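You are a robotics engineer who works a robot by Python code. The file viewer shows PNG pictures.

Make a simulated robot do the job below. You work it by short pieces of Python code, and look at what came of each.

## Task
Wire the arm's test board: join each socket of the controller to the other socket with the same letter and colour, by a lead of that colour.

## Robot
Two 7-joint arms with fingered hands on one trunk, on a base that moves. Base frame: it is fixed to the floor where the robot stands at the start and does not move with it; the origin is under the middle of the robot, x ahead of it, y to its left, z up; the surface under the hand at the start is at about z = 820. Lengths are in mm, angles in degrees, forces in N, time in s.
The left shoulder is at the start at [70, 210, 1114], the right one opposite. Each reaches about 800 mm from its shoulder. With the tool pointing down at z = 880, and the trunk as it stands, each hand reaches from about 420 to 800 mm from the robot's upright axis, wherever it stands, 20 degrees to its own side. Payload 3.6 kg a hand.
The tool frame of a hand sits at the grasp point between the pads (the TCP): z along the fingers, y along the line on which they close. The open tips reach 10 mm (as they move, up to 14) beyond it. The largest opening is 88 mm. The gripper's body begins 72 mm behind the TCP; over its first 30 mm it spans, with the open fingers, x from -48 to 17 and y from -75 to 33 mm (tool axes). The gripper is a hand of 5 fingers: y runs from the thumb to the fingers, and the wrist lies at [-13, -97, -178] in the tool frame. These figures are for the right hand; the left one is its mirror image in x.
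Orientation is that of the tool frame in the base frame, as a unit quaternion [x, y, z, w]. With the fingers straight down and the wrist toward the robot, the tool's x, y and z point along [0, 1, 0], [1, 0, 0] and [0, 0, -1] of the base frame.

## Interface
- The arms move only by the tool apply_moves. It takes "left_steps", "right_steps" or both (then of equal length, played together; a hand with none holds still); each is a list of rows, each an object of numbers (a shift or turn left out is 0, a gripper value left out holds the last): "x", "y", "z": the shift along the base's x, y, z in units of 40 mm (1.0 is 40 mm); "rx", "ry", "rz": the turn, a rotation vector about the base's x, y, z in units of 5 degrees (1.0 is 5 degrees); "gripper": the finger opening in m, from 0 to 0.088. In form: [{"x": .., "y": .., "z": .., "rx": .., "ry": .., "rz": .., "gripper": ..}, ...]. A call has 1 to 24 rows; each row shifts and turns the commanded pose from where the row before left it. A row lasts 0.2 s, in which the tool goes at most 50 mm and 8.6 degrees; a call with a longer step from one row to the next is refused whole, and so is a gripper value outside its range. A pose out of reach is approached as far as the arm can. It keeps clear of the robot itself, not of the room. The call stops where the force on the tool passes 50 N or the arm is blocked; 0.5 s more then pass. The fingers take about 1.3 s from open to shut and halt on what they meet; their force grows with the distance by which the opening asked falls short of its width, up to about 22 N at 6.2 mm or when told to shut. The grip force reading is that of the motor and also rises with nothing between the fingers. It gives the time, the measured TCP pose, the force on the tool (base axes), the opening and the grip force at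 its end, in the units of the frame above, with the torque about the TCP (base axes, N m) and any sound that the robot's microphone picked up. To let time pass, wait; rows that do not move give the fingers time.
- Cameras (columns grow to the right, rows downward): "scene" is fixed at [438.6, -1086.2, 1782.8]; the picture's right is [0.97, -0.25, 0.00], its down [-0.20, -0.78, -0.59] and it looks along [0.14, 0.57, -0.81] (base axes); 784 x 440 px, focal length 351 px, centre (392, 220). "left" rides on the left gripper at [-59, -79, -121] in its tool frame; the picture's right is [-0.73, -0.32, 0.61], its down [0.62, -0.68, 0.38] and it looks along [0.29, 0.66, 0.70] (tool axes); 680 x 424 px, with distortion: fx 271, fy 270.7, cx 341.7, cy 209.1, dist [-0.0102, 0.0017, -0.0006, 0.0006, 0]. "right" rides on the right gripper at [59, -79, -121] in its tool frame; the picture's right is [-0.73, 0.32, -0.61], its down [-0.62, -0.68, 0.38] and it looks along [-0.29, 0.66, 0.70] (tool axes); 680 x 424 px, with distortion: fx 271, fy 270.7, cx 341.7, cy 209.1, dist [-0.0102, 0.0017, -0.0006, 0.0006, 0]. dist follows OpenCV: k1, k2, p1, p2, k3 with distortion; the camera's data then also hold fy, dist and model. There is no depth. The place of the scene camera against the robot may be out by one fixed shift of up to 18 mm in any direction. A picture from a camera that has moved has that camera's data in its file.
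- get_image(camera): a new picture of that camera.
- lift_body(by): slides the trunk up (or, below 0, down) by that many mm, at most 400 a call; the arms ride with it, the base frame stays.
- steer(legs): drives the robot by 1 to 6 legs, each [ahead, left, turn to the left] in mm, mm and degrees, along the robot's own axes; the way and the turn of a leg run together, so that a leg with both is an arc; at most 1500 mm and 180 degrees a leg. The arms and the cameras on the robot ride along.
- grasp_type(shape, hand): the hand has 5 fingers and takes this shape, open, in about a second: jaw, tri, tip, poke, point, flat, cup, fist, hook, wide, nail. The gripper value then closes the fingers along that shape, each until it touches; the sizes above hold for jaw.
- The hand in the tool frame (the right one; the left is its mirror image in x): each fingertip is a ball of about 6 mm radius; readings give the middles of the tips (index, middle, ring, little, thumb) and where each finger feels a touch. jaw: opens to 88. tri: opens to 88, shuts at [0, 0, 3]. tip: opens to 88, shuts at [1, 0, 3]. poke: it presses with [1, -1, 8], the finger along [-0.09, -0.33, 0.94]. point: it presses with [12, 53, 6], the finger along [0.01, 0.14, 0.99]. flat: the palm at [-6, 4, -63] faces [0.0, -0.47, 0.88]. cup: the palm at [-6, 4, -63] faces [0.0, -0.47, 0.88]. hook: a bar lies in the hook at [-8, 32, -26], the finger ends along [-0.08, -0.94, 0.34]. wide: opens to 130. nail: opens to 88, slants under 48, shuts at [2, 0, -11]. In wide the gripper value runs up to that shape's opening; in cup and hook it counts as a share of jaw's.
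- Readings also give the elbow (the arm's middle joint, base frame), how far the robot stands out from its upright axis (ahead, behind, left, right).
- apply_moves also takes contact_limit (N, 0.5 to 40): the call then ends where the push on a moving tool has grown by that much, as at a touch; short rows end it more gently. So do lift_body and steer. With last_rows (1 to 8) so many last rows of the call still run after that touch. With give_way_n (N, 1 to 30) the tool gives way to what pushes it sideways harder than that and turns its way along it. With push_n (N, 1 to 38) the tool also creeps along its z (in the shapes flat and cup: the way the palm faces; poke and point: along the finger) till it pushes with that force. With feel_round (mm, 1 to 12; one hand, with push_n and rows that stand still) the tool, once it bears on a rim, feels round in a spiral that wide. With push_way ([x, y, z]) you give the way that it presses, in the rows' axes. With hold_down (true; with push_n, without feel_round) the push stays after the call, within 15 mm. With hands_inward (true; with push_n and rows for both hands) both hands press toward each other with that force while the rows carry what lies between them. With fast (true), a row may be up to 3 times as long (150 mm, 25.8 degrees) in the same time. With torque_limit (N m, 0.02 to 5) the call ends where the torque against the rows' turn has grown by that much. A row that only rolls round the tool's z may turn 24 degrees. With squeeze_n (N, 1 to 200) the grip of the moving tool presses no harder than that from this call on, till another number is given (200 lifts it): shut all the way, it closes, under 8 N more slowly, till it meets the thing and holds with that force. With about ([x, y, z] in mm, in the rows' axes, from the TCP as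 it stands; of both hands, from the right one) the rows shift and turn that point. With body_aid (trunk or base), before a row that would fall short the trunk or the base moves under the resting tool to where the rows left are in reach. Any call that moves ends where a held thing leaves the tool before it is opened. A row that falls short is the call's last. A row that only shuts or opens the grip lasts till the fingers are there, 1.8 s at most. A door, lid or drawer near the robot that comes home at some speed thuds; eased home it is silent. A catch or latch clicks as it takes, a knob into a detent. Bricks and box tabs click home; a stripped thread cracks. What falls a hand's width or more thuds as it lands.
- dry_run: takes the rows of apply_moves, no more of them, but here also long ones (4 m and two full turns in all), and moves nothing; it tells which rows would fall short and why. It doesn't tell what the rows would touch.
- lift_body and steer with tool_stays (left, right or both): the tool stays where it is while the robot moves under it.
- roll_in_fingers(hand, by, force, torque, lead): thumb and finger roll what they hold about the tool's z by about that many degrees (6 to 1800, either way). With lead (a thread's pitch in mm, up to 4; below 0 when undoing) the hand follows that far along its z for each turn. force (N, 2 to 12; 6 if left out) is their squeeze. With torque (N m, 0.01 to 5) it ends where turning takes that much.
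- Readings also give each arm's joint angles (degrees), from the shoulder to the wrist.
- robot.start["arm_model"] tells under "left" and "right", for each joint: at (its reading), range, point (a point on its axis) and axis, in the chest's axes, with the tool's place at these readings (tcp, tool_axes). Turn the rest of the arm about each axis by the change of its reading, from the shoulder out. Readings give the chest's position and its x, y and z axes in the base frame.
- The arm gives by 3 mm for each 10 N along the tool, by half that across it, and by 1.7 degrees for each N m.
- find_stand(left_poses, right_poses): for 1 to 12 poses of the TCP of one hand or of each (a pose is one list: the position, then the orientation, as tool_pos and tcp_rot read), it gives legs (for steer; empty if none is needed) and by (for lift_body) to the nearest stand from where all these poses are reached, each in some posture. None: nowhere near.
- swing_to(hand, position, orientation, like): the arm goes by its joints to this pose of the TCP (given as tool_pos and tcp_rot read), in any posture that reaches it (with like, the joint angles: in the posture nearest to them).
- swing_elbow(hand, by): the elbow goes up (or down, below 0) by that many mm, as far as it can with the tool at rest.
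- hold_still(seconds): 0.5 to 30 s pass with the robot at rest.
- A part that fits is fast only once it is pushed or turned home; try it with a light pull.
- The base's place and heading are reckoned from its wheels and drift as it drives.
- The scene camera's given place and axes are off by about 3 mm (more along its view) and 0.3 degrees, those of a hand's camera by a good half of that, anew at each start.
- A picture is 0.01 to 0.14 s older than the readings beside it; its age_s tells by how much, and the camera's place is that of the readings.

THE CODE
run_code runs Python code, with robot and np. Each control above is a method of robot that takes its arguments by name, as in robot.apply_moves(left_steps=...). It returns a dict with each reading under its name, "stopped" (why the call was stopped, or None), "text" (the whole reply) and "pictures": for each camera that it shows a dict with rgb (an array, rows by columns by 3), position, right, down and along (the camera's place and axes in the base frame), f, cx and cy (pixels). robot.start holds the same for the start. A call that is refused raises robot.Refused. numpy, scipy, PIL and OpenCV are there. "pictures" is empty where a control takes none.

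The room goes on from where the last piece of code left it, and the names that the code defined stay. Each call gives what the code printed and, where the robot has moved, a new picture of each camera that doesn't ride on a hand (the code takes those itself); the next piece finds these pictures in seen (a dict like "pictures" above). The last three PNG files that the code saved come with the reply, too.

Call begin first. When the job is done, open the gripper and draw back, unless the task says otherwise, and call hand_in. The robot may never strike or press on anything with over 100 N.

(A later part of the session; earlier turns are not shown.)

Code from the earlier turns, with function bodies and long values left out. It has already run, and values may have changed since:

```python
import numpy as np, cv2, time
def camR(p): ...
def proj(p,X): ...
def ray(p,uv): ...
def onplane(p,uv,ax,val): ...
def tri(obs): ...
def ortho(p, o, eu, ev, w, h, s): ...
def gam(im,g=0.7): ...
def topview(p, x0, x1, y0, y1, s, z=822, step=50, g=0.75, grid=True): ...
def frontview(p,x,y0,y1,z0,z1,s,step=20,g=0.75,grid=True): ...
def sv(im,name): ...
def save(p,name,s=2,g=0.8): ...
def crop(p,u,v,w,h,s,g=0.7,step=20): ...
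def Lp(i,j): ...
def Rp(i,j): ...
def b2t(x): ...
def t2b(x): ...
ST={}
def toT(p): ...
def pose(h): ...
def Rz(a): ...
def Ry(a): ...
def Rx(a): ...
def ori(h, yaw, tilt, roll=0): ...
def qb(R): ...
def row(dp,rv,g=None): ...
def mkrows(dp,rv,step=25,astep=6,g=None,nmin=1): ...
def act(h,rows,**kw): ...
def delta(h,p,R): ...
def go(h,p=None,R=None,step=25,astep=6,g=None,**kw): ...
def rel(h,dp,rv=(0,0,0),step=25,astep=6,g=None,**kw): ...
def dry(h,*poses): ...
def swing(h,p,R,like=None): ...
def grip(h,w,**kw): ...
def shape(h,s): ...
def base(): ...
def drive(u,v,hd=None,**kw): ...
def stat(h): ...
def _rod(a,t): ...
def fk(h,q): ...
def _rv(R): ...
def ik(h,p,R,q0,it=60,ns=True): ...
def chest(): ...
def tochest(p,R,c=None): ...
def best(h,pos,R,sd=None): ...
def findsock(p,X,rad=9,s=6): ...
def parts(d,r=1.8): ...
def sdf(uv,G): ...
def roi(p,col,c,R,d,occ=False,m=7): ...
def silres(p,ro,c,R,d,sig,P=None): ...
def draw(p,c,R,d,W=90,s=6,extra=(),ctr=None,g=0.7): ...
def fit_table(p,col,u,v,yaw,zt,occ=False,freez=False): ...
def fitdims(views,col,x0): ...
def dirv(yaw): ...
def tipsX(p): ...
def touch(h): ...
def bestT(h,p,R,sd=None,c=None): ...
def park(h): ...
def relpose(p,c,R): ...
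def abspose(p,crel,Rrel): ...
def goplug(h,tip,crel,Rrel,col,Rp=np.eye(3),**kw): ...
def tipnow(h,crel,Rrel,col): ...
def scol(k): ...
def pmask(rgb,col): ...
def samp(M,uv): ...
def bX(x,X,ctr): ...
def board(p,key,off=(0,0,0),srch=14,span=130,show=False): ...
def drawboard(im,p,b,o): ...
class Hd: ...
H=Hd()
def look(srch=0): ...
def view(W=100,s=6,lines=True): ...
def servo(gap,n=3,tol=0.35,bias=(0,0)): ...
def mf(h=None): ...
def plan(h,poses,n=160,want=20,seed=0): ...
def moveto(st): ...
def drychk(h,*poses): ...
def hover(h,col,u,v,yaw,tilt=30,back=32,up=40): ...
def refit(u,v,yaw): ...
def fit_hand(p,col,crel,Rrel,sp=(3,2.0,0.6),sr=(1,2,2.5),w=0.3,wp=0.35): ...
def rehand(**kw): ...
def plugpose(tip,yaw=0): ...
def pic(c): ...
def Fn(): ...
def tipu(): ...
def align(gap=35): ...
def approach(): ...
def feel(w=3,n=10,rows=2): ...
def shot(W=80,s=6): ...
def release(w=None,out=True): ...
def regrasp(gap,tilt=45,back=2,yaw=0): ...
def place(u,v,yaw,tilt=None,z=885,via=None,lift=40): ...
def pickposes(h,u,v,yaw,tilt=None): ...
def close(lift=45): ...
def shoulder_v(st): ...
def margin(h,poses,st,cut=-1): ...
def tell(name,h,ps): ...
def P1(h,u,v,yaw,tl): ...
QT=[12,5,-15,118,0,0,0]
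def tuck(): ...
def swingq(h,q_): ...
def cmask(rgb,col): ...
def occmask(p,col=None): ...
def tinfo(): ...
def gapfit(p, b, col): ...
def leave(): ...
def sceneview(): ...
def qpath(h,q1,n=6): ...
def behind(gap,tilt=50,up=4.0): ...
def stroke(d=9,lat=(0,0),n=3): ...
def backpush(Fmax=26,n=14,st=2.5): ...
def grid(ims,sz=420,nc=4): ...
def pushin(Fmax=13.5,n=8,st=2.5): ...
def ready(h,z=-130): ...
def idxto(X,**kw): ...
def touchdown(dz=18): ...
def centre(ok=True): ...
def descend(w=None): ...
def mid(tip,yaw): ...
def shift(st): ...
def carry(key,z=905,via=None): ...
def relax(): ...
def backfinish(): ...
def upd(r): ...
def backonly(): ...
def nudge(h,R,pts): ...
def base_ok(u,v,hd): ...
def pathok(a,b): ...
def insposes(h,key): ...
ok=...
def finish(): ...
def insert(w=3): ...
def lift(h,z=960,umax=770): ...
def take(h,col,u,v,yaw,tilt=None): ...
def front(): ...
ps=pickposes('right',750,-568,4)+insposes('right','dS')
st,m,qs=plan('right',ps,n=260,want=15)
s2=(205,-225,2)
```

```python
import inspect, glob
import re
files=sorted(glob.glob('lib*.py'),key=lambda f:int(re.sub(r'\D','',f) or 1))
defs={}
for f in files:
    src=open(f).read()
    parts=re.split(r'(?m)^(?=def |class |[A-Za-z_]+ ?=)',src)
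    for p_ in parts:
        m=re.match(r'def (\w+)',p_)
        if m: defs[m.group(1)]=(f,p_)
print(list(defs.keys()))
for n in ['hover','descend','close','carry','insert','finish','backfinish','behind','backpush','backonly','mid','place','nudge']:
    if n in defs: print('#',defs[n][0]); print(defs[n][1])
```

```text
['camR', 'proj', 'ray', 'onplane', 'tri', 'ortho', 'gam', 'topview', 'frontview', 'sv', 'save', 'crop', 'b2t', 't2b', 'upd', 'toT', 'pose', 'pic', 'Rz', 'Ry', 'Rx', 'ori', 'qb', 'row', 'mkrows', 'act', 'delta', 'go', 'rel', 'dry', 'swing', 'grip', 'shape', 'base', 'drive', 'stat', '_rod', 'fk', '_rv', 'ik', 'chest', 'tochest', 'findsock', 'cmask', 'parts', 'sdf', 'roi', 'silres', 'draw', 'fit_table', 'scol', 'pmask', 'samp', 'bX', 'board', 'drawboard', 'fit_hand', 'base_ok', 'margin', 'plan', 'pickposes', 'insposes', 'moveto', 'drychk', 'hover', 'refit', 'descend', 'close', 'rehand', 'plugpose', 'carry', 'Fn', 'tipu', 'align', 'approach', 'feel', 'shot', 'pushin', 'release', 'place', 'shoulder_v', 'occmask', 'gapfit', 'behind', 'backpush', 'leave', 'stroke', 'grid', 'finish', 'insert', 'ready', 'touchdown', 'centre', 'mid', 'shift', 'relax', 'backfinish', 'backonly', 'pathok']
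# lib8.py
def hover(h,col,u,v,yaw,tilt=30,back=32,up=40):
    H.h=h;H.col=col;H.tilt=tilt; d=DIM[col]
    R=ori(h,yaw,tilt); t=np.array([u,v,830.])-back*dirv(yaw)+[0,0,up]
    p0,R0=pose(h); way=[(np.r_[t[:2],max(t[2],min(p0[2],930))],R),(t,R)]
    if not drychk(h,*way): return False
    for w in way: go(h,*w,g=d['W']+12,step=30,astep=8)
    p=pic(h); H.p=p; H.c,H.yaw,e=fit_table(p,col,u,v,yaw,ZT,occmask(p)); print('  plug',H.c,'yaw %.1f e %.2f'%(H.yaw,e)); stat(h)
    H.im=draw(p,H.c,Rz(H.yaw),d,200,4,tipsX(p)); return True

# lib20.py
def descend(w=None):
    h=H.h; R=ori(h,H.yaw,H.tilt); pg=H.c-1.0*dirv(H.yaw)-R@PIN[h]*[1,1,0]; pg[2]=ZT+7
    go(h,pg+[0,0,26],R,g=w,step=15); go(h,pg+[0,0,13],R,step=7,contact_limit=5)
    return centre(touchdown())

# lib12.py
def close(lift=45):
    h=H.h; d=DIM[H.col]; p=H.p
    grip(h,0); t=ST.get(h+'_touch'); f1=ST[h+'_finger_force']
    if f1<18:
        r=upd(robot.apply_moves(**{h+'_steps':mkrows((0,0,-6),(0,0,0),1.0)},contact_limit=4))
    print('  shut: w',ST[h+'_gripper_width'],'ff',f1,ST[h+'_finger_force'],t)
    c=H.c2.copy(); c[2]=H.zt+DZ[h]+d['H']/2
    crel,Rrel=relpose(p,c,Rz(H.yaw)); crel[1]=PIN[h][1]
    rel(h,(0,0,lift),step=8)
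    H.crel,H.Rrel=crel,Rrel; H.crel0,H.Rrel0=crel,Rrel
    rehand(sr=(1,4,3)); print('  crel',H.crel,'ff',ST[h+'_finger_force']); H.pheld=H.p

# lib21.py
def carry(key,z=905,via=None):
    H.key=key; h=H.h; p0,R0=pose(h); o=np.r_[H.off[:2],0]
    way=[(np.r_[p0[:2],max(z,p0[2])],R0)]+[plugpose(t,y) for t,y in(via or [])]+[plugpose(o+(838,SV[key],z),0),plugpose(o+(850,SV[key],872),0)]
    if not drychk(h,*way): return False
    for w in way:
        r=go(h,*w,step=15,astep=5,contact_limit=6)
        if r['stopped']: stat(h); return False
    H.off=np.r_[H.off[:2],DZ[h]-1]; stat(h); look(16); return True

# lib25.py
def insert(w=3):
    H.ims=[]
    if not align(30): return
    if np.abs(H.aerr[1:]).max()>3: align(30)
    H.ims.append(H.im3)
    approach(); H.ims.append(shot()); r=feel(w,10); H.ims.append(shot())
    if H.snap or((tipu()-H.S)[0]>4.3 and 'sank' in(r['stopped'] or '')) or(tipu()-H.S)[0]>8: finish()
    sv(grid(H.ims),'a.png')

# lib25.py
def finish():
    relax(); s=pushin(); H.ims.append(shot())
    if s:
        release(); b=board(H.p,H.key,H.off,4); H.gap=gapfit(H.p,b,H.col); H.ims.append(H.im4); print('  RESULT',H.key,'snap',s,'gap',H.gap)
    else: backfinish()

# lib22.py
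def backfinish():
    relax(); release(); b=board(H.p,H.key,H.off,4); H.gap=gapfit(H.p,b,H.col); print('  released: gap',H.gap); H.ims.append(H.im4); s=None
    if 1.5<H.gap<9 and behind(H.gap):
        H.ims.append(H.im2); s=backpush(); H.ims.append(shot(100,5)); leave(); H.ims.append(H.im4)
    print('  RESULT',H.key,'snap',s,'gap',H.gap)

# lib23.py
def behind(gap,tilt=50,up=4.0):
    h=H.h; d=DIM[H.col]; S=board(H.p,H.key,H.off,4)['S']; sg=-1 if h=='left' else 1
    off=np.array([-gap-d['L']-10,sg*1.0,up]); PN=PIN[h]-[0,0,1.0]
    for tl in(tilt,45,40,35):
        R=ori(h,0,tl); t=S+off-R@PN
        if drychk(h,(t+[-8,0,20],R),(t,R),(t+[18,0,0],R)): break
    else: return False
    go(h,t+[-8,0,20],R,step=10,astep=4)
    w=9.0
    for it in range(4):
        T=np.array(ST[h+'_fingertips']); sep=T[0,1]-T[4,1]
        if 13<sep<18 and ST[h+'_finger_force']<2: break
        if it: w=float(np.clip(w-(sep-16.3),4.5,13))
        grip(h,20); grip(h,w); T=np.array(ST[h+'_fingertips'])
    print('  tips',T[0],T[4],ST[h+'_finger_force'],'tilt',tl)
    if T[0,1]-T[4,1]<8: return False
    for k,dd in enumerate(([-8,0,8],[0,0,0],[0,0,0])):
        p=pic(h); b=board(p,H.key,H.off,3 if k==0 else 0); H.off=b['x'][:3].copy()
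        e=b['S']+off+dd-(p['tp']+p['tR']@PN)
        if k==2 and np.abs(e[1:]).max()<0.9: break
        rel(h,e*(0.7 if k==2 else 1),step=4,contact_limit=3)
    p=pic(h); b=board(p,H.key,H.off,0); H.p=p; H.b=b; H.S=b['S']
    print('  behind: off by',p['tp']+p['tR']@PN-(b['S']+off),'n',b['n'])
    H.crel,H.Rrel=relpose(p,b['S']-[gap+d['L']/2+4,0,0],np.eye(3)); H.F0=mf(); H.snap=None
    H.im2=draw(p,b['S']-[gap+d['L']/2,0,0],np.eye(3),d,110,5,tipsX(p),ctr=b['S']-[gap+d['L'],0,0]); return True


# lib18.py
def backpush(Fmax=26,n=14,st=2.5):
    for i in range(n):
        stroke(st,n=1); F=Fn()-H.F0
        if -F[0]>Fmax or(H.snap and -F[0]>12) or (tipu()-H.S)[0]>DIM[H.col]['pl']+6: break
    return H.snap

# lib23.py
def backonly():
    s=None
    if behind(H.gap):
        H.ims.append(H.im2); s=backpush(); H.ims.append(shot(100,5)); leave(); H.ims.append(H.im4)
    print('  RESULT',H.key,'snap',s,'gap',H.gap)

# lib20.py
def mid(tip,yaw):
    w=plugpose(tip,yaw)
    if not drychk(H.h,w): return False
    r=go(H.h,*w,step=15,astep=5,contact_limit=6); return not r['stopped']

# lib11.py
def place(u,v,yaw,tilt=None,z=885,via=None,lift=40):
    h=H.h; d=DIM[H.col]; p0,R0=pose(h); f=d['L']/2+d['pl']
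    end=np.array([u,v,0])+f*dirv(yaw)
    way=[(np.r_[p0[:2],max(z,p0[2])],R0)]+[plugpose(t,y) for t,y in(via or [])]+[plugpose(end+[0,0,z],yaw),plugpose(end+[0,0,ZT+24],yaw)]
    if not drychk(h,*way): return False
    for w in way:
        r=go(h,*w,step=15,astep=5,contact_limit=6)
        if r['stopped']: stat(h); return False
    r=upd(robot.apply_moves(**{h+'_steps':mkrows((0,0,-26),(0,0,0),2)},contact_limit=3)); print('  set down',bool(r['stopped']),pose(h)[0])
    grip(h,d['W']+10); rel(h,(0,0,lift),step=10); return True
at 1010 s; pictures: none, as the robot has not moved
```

```python
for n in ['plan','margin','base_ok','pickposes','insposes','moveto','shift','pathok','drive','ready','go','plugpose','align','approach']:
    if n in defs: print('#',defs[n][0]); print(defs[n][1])
lift('right'); stat('right'); stat('left'); print(base())
sv(sceneview(),'a.png')
```

```text
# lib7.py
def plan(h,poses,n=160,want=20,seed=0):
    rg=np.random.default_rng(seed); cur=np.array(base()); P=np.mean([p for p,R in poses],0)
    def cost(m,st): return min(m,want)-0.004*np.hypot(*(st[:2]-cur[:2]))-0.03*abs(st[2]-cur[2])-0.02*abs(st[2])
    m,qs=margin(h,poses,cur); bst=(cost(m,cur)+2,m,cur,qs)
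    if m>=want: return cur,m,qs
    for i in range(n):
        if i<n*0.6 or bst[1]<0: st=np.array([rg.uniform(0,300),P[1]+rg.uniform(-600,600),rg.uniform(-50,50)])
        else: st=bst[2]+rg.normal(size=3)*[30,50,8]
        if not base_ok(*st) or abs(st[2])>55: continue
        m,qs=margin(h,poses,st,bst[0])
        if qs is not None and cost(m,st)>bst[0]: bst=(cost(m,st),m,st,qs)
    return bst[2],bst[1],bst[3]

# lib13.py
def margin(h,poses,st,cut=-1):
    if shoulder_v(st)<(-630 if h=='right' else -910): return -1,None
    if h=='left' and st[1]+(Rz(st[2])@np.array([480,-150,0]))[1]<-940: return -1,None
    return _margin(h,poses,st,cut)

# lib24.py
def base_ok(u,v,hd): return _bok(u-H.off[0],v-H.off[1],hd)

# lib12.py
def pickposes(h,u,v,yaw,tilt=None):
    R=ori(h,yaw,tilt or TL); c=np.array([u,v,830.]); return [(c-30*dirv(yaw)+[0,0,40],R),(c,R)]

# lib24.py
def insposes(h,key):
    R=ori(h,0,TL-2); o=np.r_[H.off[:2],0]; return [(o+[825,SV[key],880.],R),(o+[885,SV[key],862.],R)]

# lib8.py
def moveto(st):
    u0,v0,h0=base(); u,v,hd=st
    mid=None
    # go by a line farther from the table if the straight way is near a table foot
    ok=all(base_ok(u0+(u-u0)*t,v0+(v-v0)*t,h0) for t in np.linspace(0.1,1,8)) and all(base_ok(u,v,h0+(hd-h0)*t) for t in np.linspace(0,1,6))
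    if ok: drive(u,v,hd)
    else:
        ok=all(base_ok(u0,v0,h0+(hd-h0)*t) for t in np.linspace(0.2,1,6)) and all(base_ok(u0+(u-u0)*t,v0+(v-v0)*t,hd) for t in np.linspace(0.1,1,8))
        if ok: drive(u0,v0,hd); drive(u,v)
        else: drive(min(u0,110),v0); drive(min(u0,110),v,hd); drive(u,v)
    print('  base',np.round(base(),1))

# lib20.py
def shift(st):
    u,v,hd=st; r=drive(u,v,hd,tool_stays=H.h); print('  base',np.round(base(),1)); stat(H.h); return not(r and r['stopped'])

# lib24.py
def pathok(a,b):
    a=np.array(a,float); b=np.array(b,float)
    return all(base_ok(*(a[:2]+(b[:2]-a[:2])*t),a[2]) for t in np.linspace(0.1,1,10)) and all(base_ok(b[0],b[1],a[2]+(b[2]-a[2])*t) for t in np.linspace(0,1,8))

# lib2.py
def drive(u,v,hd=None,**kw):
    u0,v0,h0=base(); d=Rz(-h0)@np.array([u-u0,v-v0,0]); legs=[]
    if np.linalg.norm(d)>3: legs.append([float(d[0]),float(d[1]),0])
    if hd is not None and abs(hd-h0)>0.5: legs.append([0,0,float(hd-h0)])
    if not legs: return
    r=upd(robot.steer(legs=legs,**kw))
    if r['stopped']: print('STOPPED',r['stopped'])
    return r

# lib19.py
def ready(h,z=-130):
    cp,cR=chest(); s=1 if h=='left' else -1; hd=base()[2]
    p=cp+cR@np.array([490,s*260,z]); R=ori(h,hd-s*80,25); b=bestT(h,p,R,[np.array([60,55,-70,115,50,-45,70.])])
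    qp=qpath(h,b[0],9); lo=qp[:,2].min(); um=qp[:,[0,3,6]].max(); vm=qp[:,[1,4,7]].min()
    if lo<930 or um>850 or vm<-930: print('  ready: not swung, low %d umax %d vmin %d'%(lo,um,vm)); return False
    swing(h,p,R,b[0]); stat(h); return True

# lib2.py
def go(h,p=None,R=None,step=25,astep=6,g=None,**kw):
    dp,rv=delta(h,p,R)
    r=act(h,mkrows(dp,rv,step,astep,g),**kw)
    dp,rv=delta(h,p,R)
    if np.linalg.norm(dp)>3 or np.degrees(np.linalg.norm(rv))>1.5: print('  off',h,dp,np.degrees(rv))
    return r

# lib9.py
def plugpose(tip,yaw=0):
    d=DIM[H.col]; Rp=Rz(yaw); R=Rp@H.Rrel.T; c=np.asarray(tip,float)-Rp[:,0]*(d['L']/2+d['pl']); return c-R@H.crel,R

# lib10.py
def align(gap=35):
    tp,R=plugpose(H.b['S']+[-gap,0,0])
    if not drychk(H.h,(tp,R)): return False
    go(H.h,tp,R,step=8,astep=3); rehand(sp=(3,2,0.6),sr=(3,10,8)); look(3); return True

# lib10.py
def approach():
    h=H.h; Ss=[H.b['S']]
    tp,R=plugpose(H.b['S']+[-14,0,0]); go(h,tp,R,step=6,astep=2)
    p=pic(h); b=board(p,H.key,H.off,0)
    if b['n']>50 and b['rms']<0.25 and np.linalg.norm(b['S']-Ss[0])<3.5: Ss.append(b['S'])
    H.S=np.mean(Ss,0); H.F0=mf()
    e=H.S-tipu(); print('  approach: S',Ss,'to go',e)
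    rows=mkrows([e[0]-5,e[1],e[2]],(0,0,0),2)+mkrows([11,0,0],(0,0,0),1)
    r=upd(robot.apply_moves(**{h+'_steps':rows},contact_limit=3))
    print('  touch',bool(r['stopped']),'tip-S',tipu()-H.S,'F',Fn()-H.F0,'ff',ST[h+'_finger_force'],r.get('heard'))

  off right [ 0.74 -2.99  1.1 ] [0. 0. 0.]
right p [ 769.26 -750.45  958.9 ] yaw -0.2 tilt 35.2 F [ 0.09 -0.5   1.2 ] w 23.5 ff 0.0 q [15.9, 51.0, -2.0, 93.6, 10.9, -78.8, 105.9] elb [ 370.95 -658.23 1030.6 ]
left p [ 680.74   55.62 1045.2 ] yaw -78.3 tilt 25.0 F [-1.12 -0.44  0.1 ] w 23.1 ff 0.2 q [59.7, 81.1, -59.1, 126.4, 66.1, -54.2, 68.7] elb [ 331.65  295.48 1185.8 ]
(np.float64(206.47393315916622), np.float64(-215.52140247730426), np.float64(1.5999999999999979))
at 1011 s; pictures: scene, a.png
```

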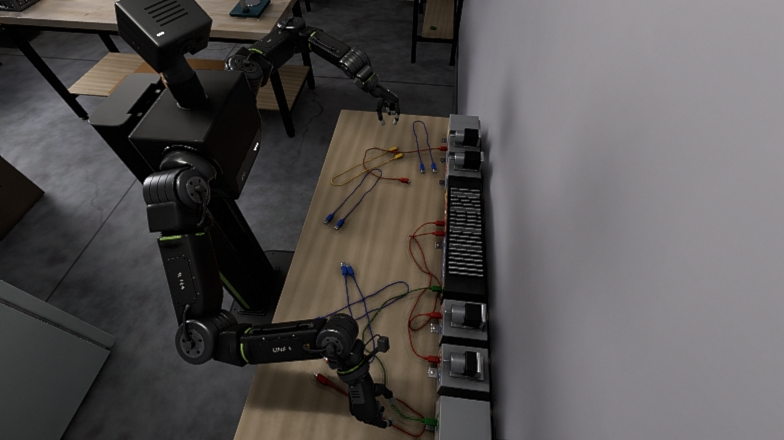

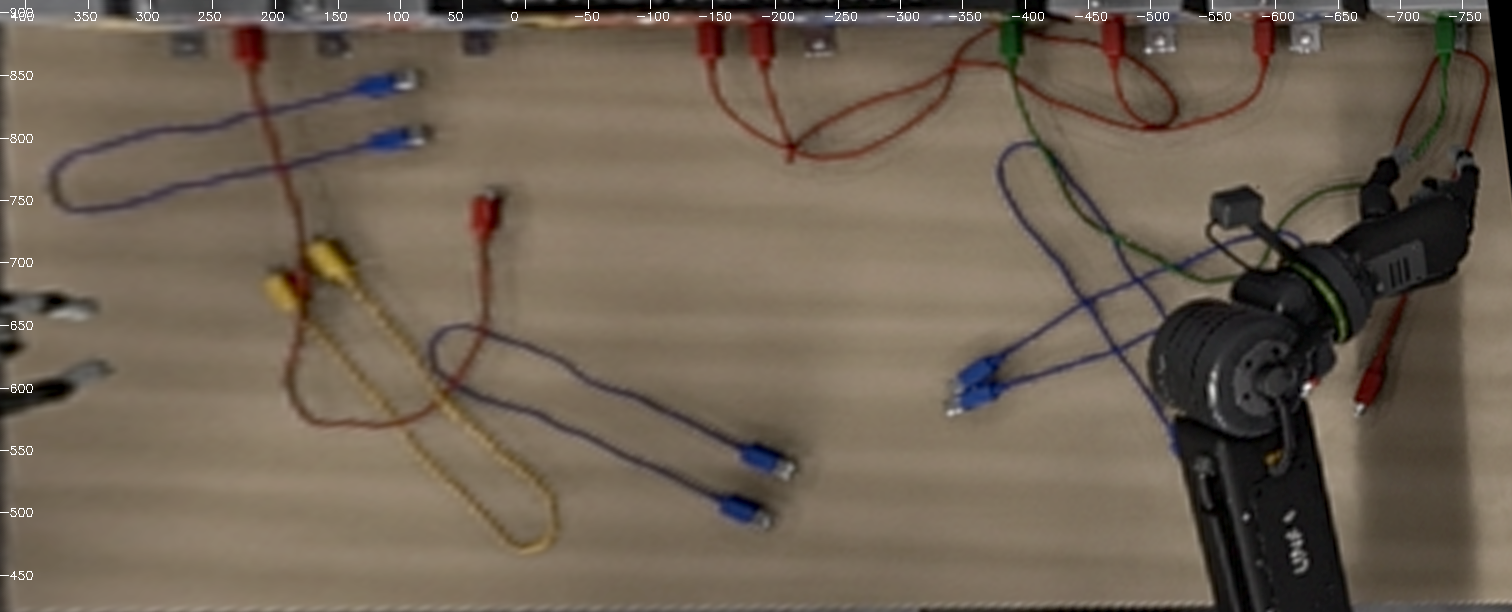

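```python
print(qpath('right',[50,45,-50,100,40,-20,20]))
print(H.off)
o=H.off[:2]
def pl(name,h,ps,n=260):
    st,m,qs=plan(h,ps,n=n,want=15); print(name,h,np.round(st),'m %.0f'%m, qs is not None); return st
pl('R1b+crA','left',pickposes('left',748+o[0],25+o[1],-8)+insposes('left','crA'))
pl('R1b+crA','right',pickposes('right',748+o[0],25+o[1],-8)+insposes('right','crA'))
pl('B1a pick','left',pickposes('left',850+o[0],108+o[1],-77))
pl('B1b pick','left',pickposes('left',807+o[0],96+o[1],-77))
pl('dbA','left',insposes('left','dbA'))
pl('B1a+dbA','left',pickposes('left',850+o[0],108+o[1],-77)+insposes('left','dbA'))
pl('B1b+cbA','left',pickposes('left',807+o[0],96+o[1],-77)+insposes('left','cbA'))
```

```text
[[ 767. -750.  960.  369. -659. 1032.  654. -653. 1098.]
 [ 822. -659.  971.  393. -651. 1034.  674. -608. 1101.]
 [ 856. -565.  992.  415. -643. 1040.  689. -564. 1107.]
 [ 871. -474. 1018.  437. -635. 1049.  698. -520. 1114.]
 [ 870. -390. 1047.  458. -627. 1060.  703. -478. 1121.]
 [ 856. -316. 1077.  478. -619. 1075.  702. -439. 1127.]]
[-21.78  -7.79  -5.13]
R1b+crA left [ 173. -588.   -4.] m 15 True
R1b+crA right [ 206. -216.    2.] m -1 False
B1a pick left [ 206. -216.    2.] m 42 True
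B1b pick left [ 206. -216.    2.] m 62 True
dbA left [ 220. -387.    1.] m 17 True
B1a+dbA left [ 238. -369.   -6.] m 15 True
B1b+cbA left [ 206. -216.    2.] m -1 False
at 1011 s; pictures: none, as the robot has not moved
```

```python
lift('right',1000); drive(130,-216); print(base())
print(qpath('right',[50,45,-50,100,40,-20,20]))
swingq('right',[50,45,-50,100,40,-20,20]); print(qpath('right',QT)); swingq('right',QT)
r=upd(robot.swing_elbow(hand='right',by=-260)); stat('right'); print(ST['stands out'], chest()[0])
```

```text
(np.float64(130.30718289691606), np.float64(-217.12332460025954), np.float64(1.3999999999999986))
[[ 691. -751. 1003.  293. -693. 1089.  578. -654. 1141.]
 [ 735. -666.  993.  312. -681. 1079.  593. -617. 1129.]
 [ 767. -576.  998.  334. -668. 1072.  607. -575. 1123.]
 [ 784. -486. 1015.  356. -653. 1069.  617. -531. 1121.]
 [ 789. -398. 1042.  379. -637. 1070.  624. -486. 1122.]
 [ 780. -317. 1077.  401. -620. 1075.  626. -440. 1127.]]
right p [ 779.65 -317.09 1076.9 ] yaw 126.1 tilt -3.9 F [-0.02  0.32  0.8 ] w 23.6 ff 0.0 q [52.2, 46.3, -53.2, 100.8, 36.0, -19.6, 25.8] elb [ 401.87 -623.67 1084.  ]
[669.0, 267.0, 579.0, 493.0]
[[ 778. -316. 1081.  403. -625. 1086.  624. -438. 1131.]
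 [ 754. -257. 1101.  402. -592. 1044.  608. -396. 1118.]
 [ 732. -225. 1128.  390. -556. 1004.  588. -368. 1109.]
 [ 714. -221. 1153.  368. -519.  968.  569. -352. 1100.]
 [ 702. -242. 1171.  336. -480.  939.  550. -349. 1089.]
 [ 692. -283. 1173.  298. -441.  919.  530. -355. 1075.]]
right p [ 691.04 -282.   1174.1 ] yaw 105.4 tilt -7.9 F [-0.31  0.52  0.6 ] w 23.6 ff 0.0 q [74.6, 47.2, -97.6, 119.1, -65.7, -70.6, 112.2] elb [ 433.56 -624.78 1142.  ]
[574.0, 267.0, 579.0, 480.0]
right p [ 691.43 -281.09 1172.5 ] yaw 105.3 tilt -8.1 F [0.21 0.83 0.4 ] w 23.6 ff 0.0 q [12.3, 5.9, -15.8, 118.4, -72.7, -1.0, 73.0] elb [ 296.07 -444.41  916.2 ]
[574.0, 267.0, 580.0, 290.0] [ 132.64 -215.67 1210.7 ]
at 1020 s; pictures: scene
```

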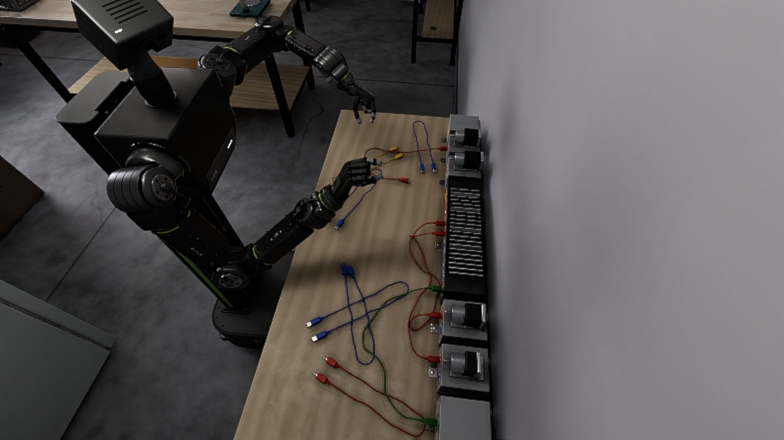

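```python
st=(185,-595,-7); ps=pickposes('left',748+o[0],25+o[1],-8)+insposes('left','crA'); print(margin('left',ps,np.array(st))[0])
moveto(st)
ok=take('left','red',748+H.off[0],25+H.off[1],-8); print(ok)
if ok: sv(grid([H.im]+H.pk+[H.im3],500),'a.png')
```

```text
14.21106826282849
  base [ 183.5 -594.5   -7.3]
Traceback (most recent call last):
  File "code110", line 3, in <module>
    ok=take('left','red',748+H.off[0],25+H.off[1],-8); print(ok)
  File "code96", line 6, in take
    if not hover(h,col,u,v,yaw,tilt=tilt or TL): return False
           ~~~~~^^^^^^^^^^^^^^^^^^^^^^^^^^^^^^^
TypeError: 'list' object is not callable
at 1029 s; pictures: scene
```

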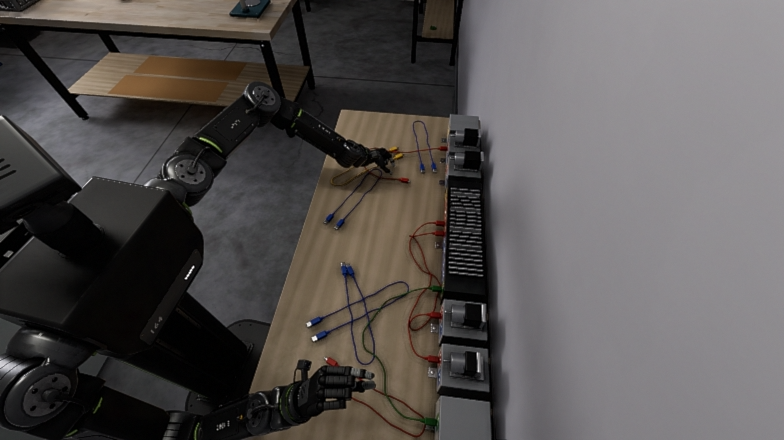

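```python
exec(defs['parts'][1].split('\n\n')[0]); print(parts)
print([n for n in defs if not callable(globals().get(n))])
ok=take('left','red',748+H.off[0],25+H.off[1],-8); print(ok)
if ok: sv(grid([H.im]+H.pk+[H.im3],500),'a.png')
```

```text
<function parts at 0x7f23f4c75260>
[]
  plug [740.9    6.36 828.9 ] yaw -8.3 e 0.08
left p [693.76  21.84 869.4 ] yaw -7.7 tilt 38.0 F [-0.15 -0.7  -0.7 ] w 27.0 ff 0.0 q [47.3, 90.1, -88.3, 83.5, 16.8, -31.4, 158.7] elb [ 337.93  -91.61 1193.8 ]
False
at 1030 s; pictures: scene, a.png
```

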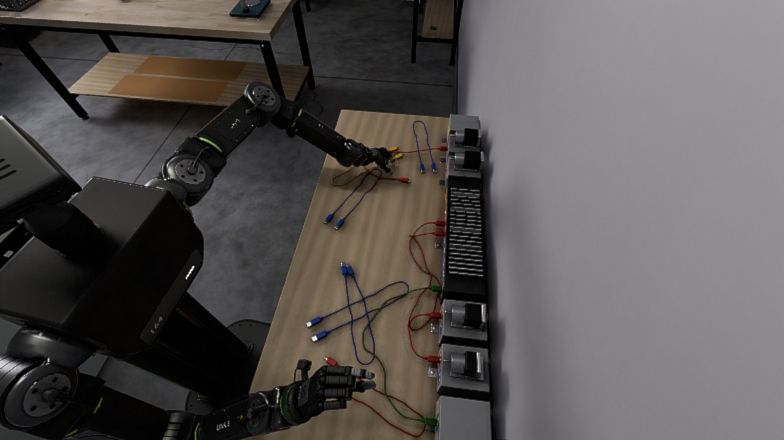

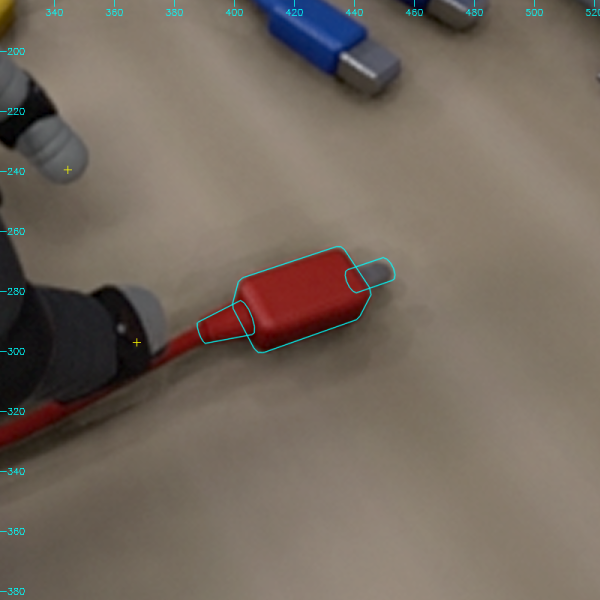

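```python
ok=take('left','red',740.9,6.4,-8.3); print(ok)
if ok: sv(grid([H.im]+H.pk+[H.im3],500),'a.png')
b=board(pic('left'),'crA',H.off,22); print(b['x'],b['n'],b['rms'])
```

```text
plug [741.58   5.89 828.9 ] yaw -8.9 e 0.06
left p [710.43  12.48 870.9 ] yaw -8.5 tilt 38.1 F [-0.31  0.52  0.5 ] w 27.0 ff 0.0 q [48.0, 88.2, -87.1, 83.0, 17.9, -33.0, 156.3] elb [ 346.51  -92.97 1186.  ]
  down: touch True tips z 828.5 829.8 plug-pinch [2.66 4.87 0.48] dyaw 0.2 e 0.08
  down: touch True tips z 829.3 828.9 plug-pinch [0.63 0.66 1.8 ] dyaw -1.1 e 0.07
  shut: w 14.8 ff 22.1 22.1 [[-1.6, 8.1, 1.2], None, None, None, [-1.2, -6.6, 1.2]]
  in-hand change [-0.5   0.63  0.01 -0.    0.21  0.34] w 14.6
  crel [-1.23  3.43  2.65] ff 22.1
True
[ -8.37 -19.32  -1.92   0.27   0.23  -1.03  -0.02] 47 0.18060068119195832
at 1041 s; pictures: scene, a.png
```

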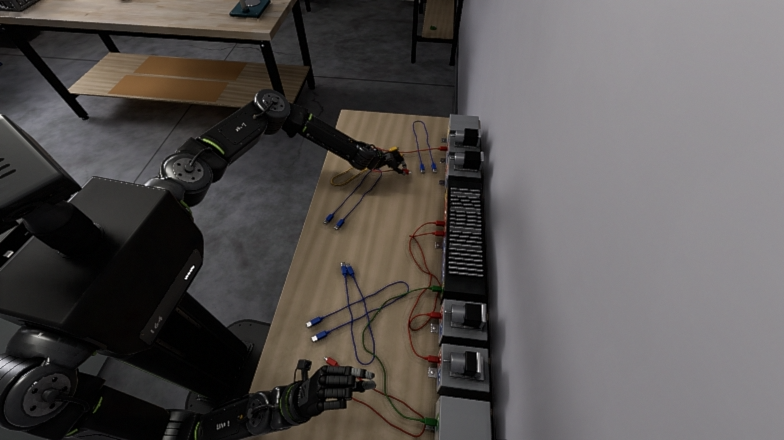

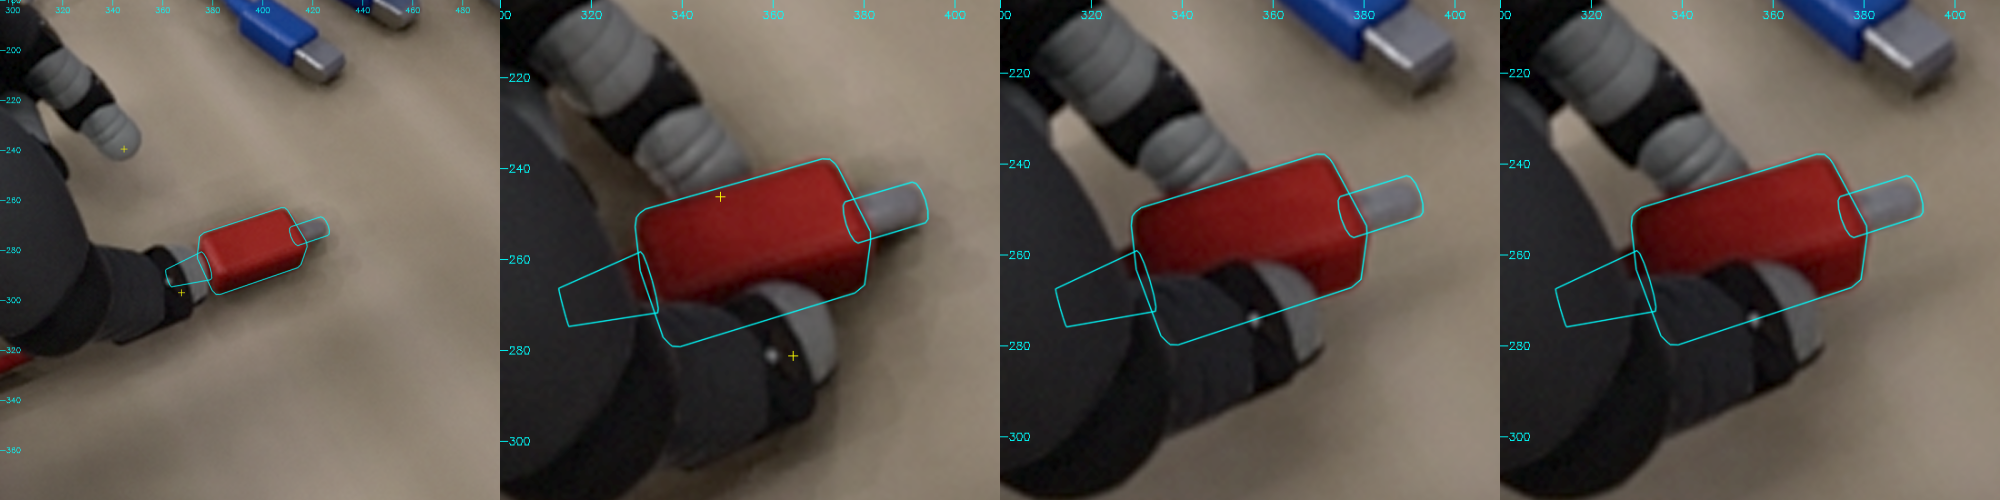

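```python
H.off=b['x'][:3].copy()
ok=carry('crA',z=890); print(ok)
if ok: front()
sv(sceneview(),'c.png')
```

```text
left p [ 815.42 -124.99  873.2 ] yaw -0.1 tilt 38.5 F [0.21 0.3  0.5 ] w 14.6 ff 22.2 q [59.1, 66.4, -85.6, 81.4, 23.1, -62.2, 154.7] elb [ 441.42 -141.92 1136.9 ]
  look: tip-socket [-44.67  -1.08  10.24] ang [-0.13 -0.83  1.29] S [ 886.19 -122.62  862.02] n 161 rms 0.18
True
  in-hand change [-0.05  0.28 -0.02  0.58  4.29  2.38] w 14.6
  look: tip-socket [-44.8    0.17   8.51] ang [0.5  3.44 3.69] S [ 886.2  -122.62  862.01] n 162 rms 0.18
at 1050 s; pictures: scene, b.png, c.png
```

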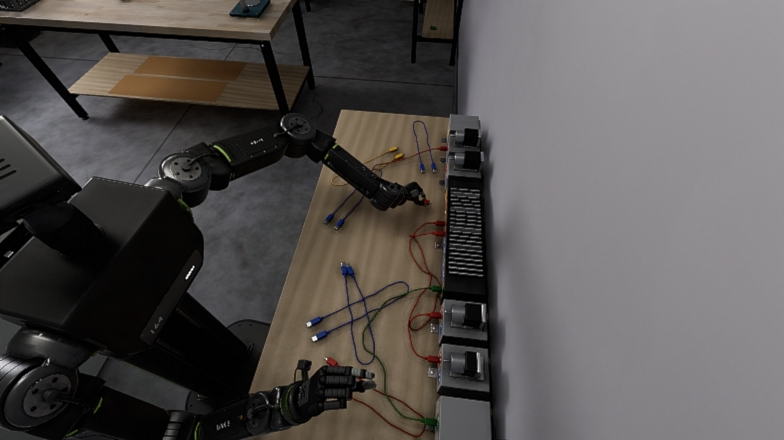

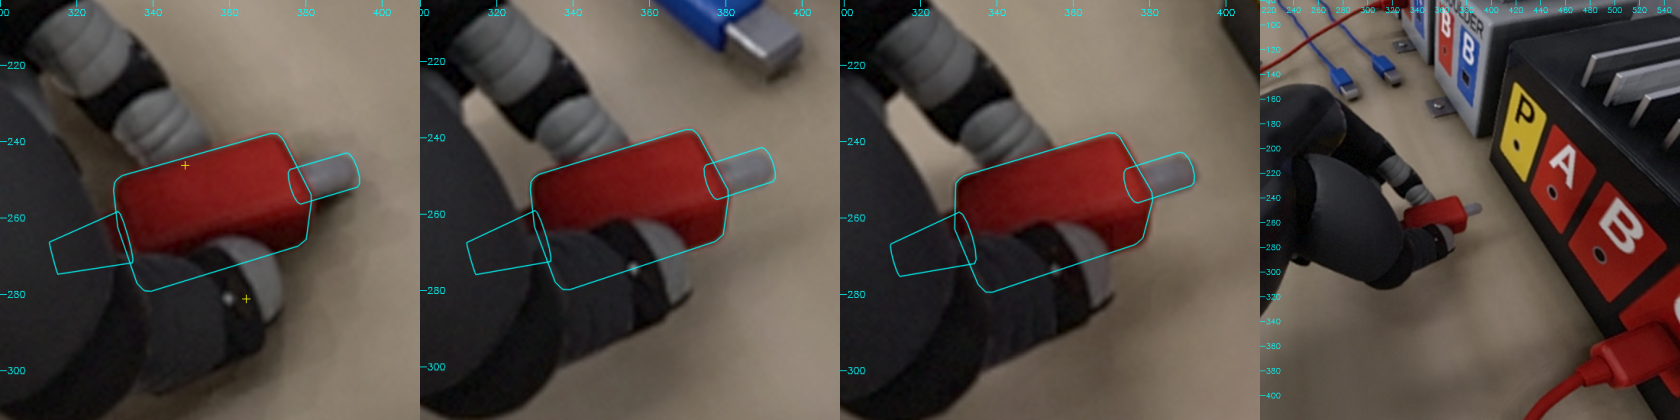

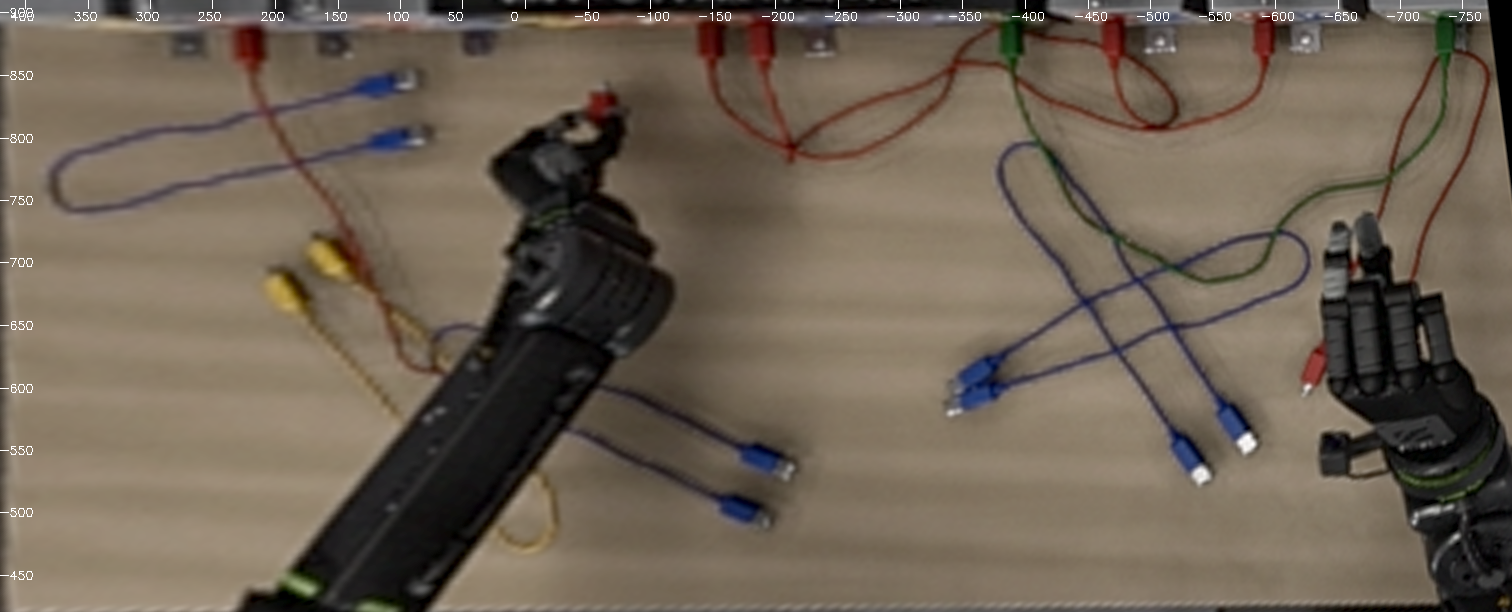

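```python
insert()
```

```text
in-hand change [-0.24  0.14 -0.03  0.26  6.52  3.16] w 14.6
  look: tip-socket [-30.54   0.02  -2.53] ang [0.42 6.1  4.72] S [ 885.81 -122.83  862.25] n 163 rms 0.18
  in-hand change [ 0.45 -0.22  0.03 -0.24 -2.37 -1.44] w 14.6
  look: tip-socket [-31.15  -3.37   1.06] ang [-0.34 -2.95 -0.41] S [ 885.38 -122.18  862.85] n 168 rms 0.18
  approach: S [array([ 885.38, -122.18,  862.85]), array([ 886.82, -122.9 ,  861.76])] to go [14.79 -0.21  0.16]
  touch True tip-S [-1.49 -1.12  0.14] F [-2.51  1.45 -1.67] ff 22.5 None
  feel: 12.1s stopped in row 2 (left hand): it sank and bears again, or is held from two sides; the commanded pose is now the measured one went [array([ 4.5 ,  3.59, -1.7 ])] tip-S [ 4.29  5.35 -1.42] F [-4.28 -1.17  0.13] ff 22.1 None
at 1070 s; pictures: scene, a.png
```

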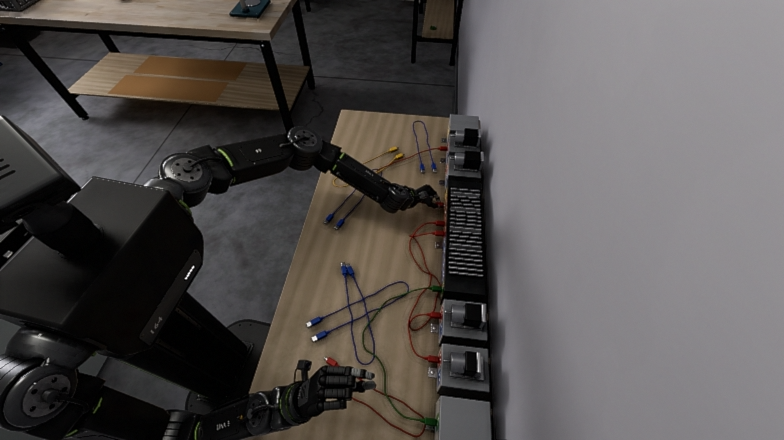

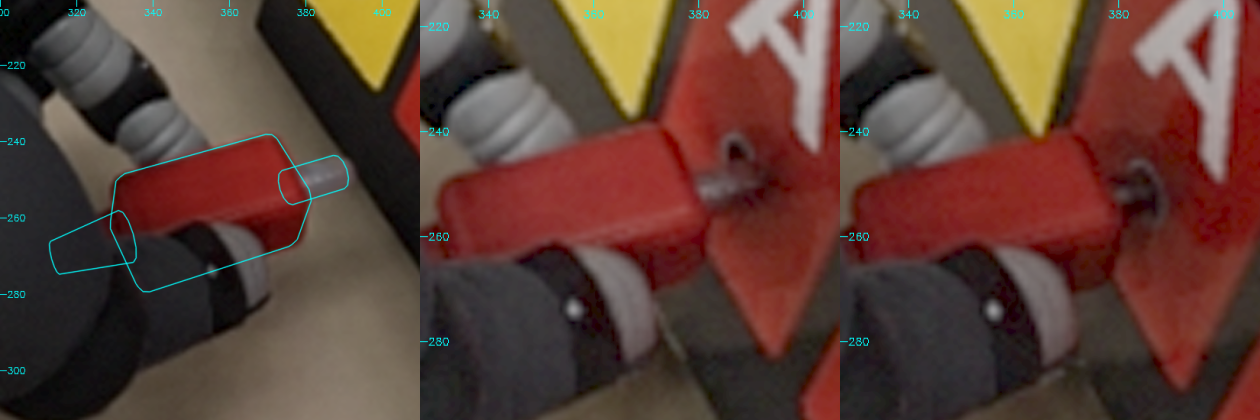

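```python
H.ims=[]; finish(); sv(grid(H.ims),'a.png')
```

```text
[ 4.7  5.6 -1.2] F [-7.1 -0.6 -0.1] skew 3.1  
    [ 5.   4.4 -1.3] F [-11.   -1.9  -1.5] skew 3.1  
    [ 5.4  4.9 -0.7] F [-16.5  -0.3   0.9] skew 5.0  
  eased F [-1.04 -0.12 -0.87] tip-S [ 1.97  3.78 -2.36]
  released: gap 6.75
  tips [-0.7  5.7  2.9] [ 0.3 -7.   2.2] 0.1 tilt 50
  behind: off by [ 0.12 -0.58 -0.47] n 142
    [ 0.3  3.  -0.4] F [-0.7 -0.   1.5] skew 1.3  
    [2.9 2.8 0.3] F [-2.2 -0.3  0.5] skew 1.3  
    [3.2 1.9 0.3] F [-4.2  1.1 -0.2] skew 1.3  
    [5.7 2.6 1.2] F [-8.3  1.4  0.6] skew 1.3  
    [7.1 4.5 0.3] F [-11.1   3.2   1.6] skew 1.9  
    [9.9 3.  0.5] F [-10.8   2.9   0.2] skew 3.7  snap
    [10.5  3.7 -0.1] F [-13.    0.9   2.4] skew 3.8  
  gap 1.25
  RESULT crA snap snap gap 1.25
at 1103 s; pictures: scene, a.png
```

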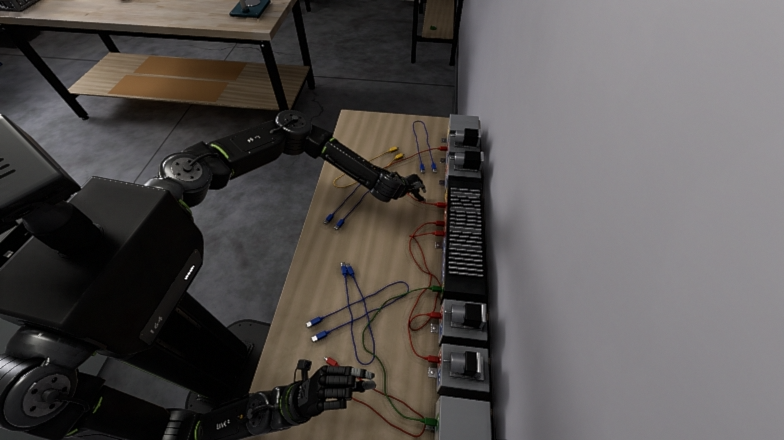

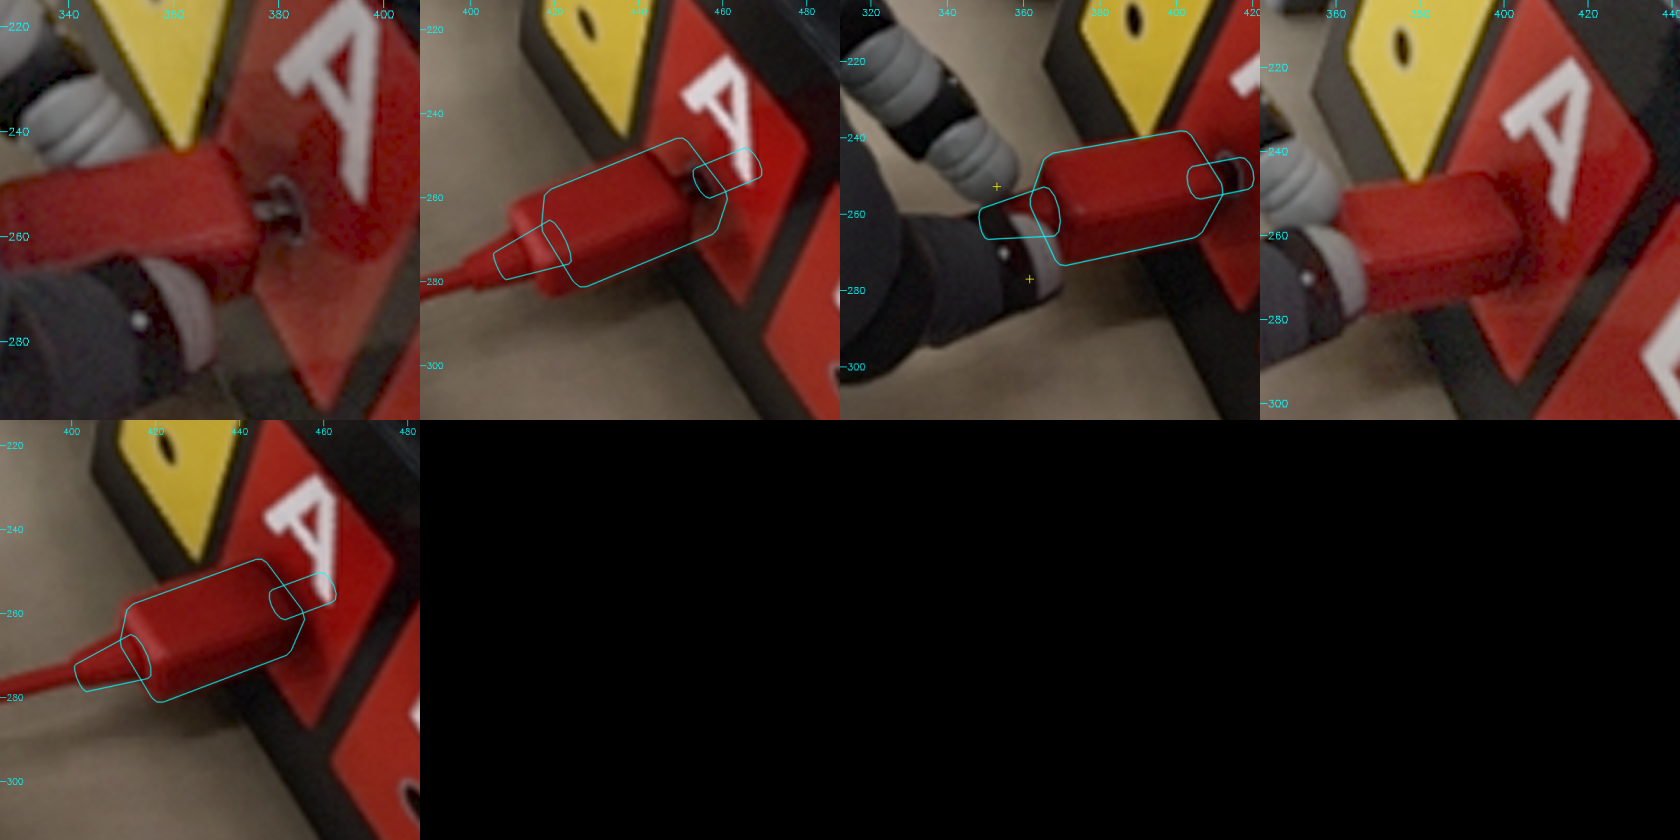

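```python
lift('left',960); o=H.off[:2]
st=pl('B1a+dbA','left',pickposes('left',850+o[0],108+o[1],-77,5)+insposes('left','dbA')+pickposes('left',790+o[0],20+o[1],-30))
print(np.array(ST['left_fingertips']))
moveto(st); stat('left')
ps=(np.array([780+o[0],130+o[1],950]),ori('left',-60,15))
if drychk('left',ps): go('left',*ps)
p=pic('left'); b=board(p,'dbA',H.off,18); print(b['x'],b['n'],b['rms'])
sv(gam(p['rgb'],0.8),'a.png'); sv(topview(p,620,920,-100,320,3,z=828),'b.png'); sv(sceneview(),'c.png')
```

```text
B1a+dbA left [ 242. -450.   -1.] m 18 True
[[  0.2  19.2   2.9]
 [  7.   -2.7 -38.6]
 [ 20.9  -6.9 -47.4]
 [ 31.3  -8.2 -52.1]
 [  0.9 -18.8   2.6]]
  base [ 242.2 -450.4   -1.6]
left p [774.04  75.43 959.9 ] yaw 5.7 tilt 34.9 F [ 0.3  -0.21 -0.1 ] w 25.7 ff 0.1 q [56.6, 78.8, -72.2, 100.5, 30.1, -74.6, 144.2] elb [ 399.65   48.79 1172.2 ]
[ -3.5  -23.85  -1.91   0.23   0.11  -1.05  -0.02] 113 0.12046939989589635
at 1109 s; pictures: scene, a.png, b.png, c.png
```

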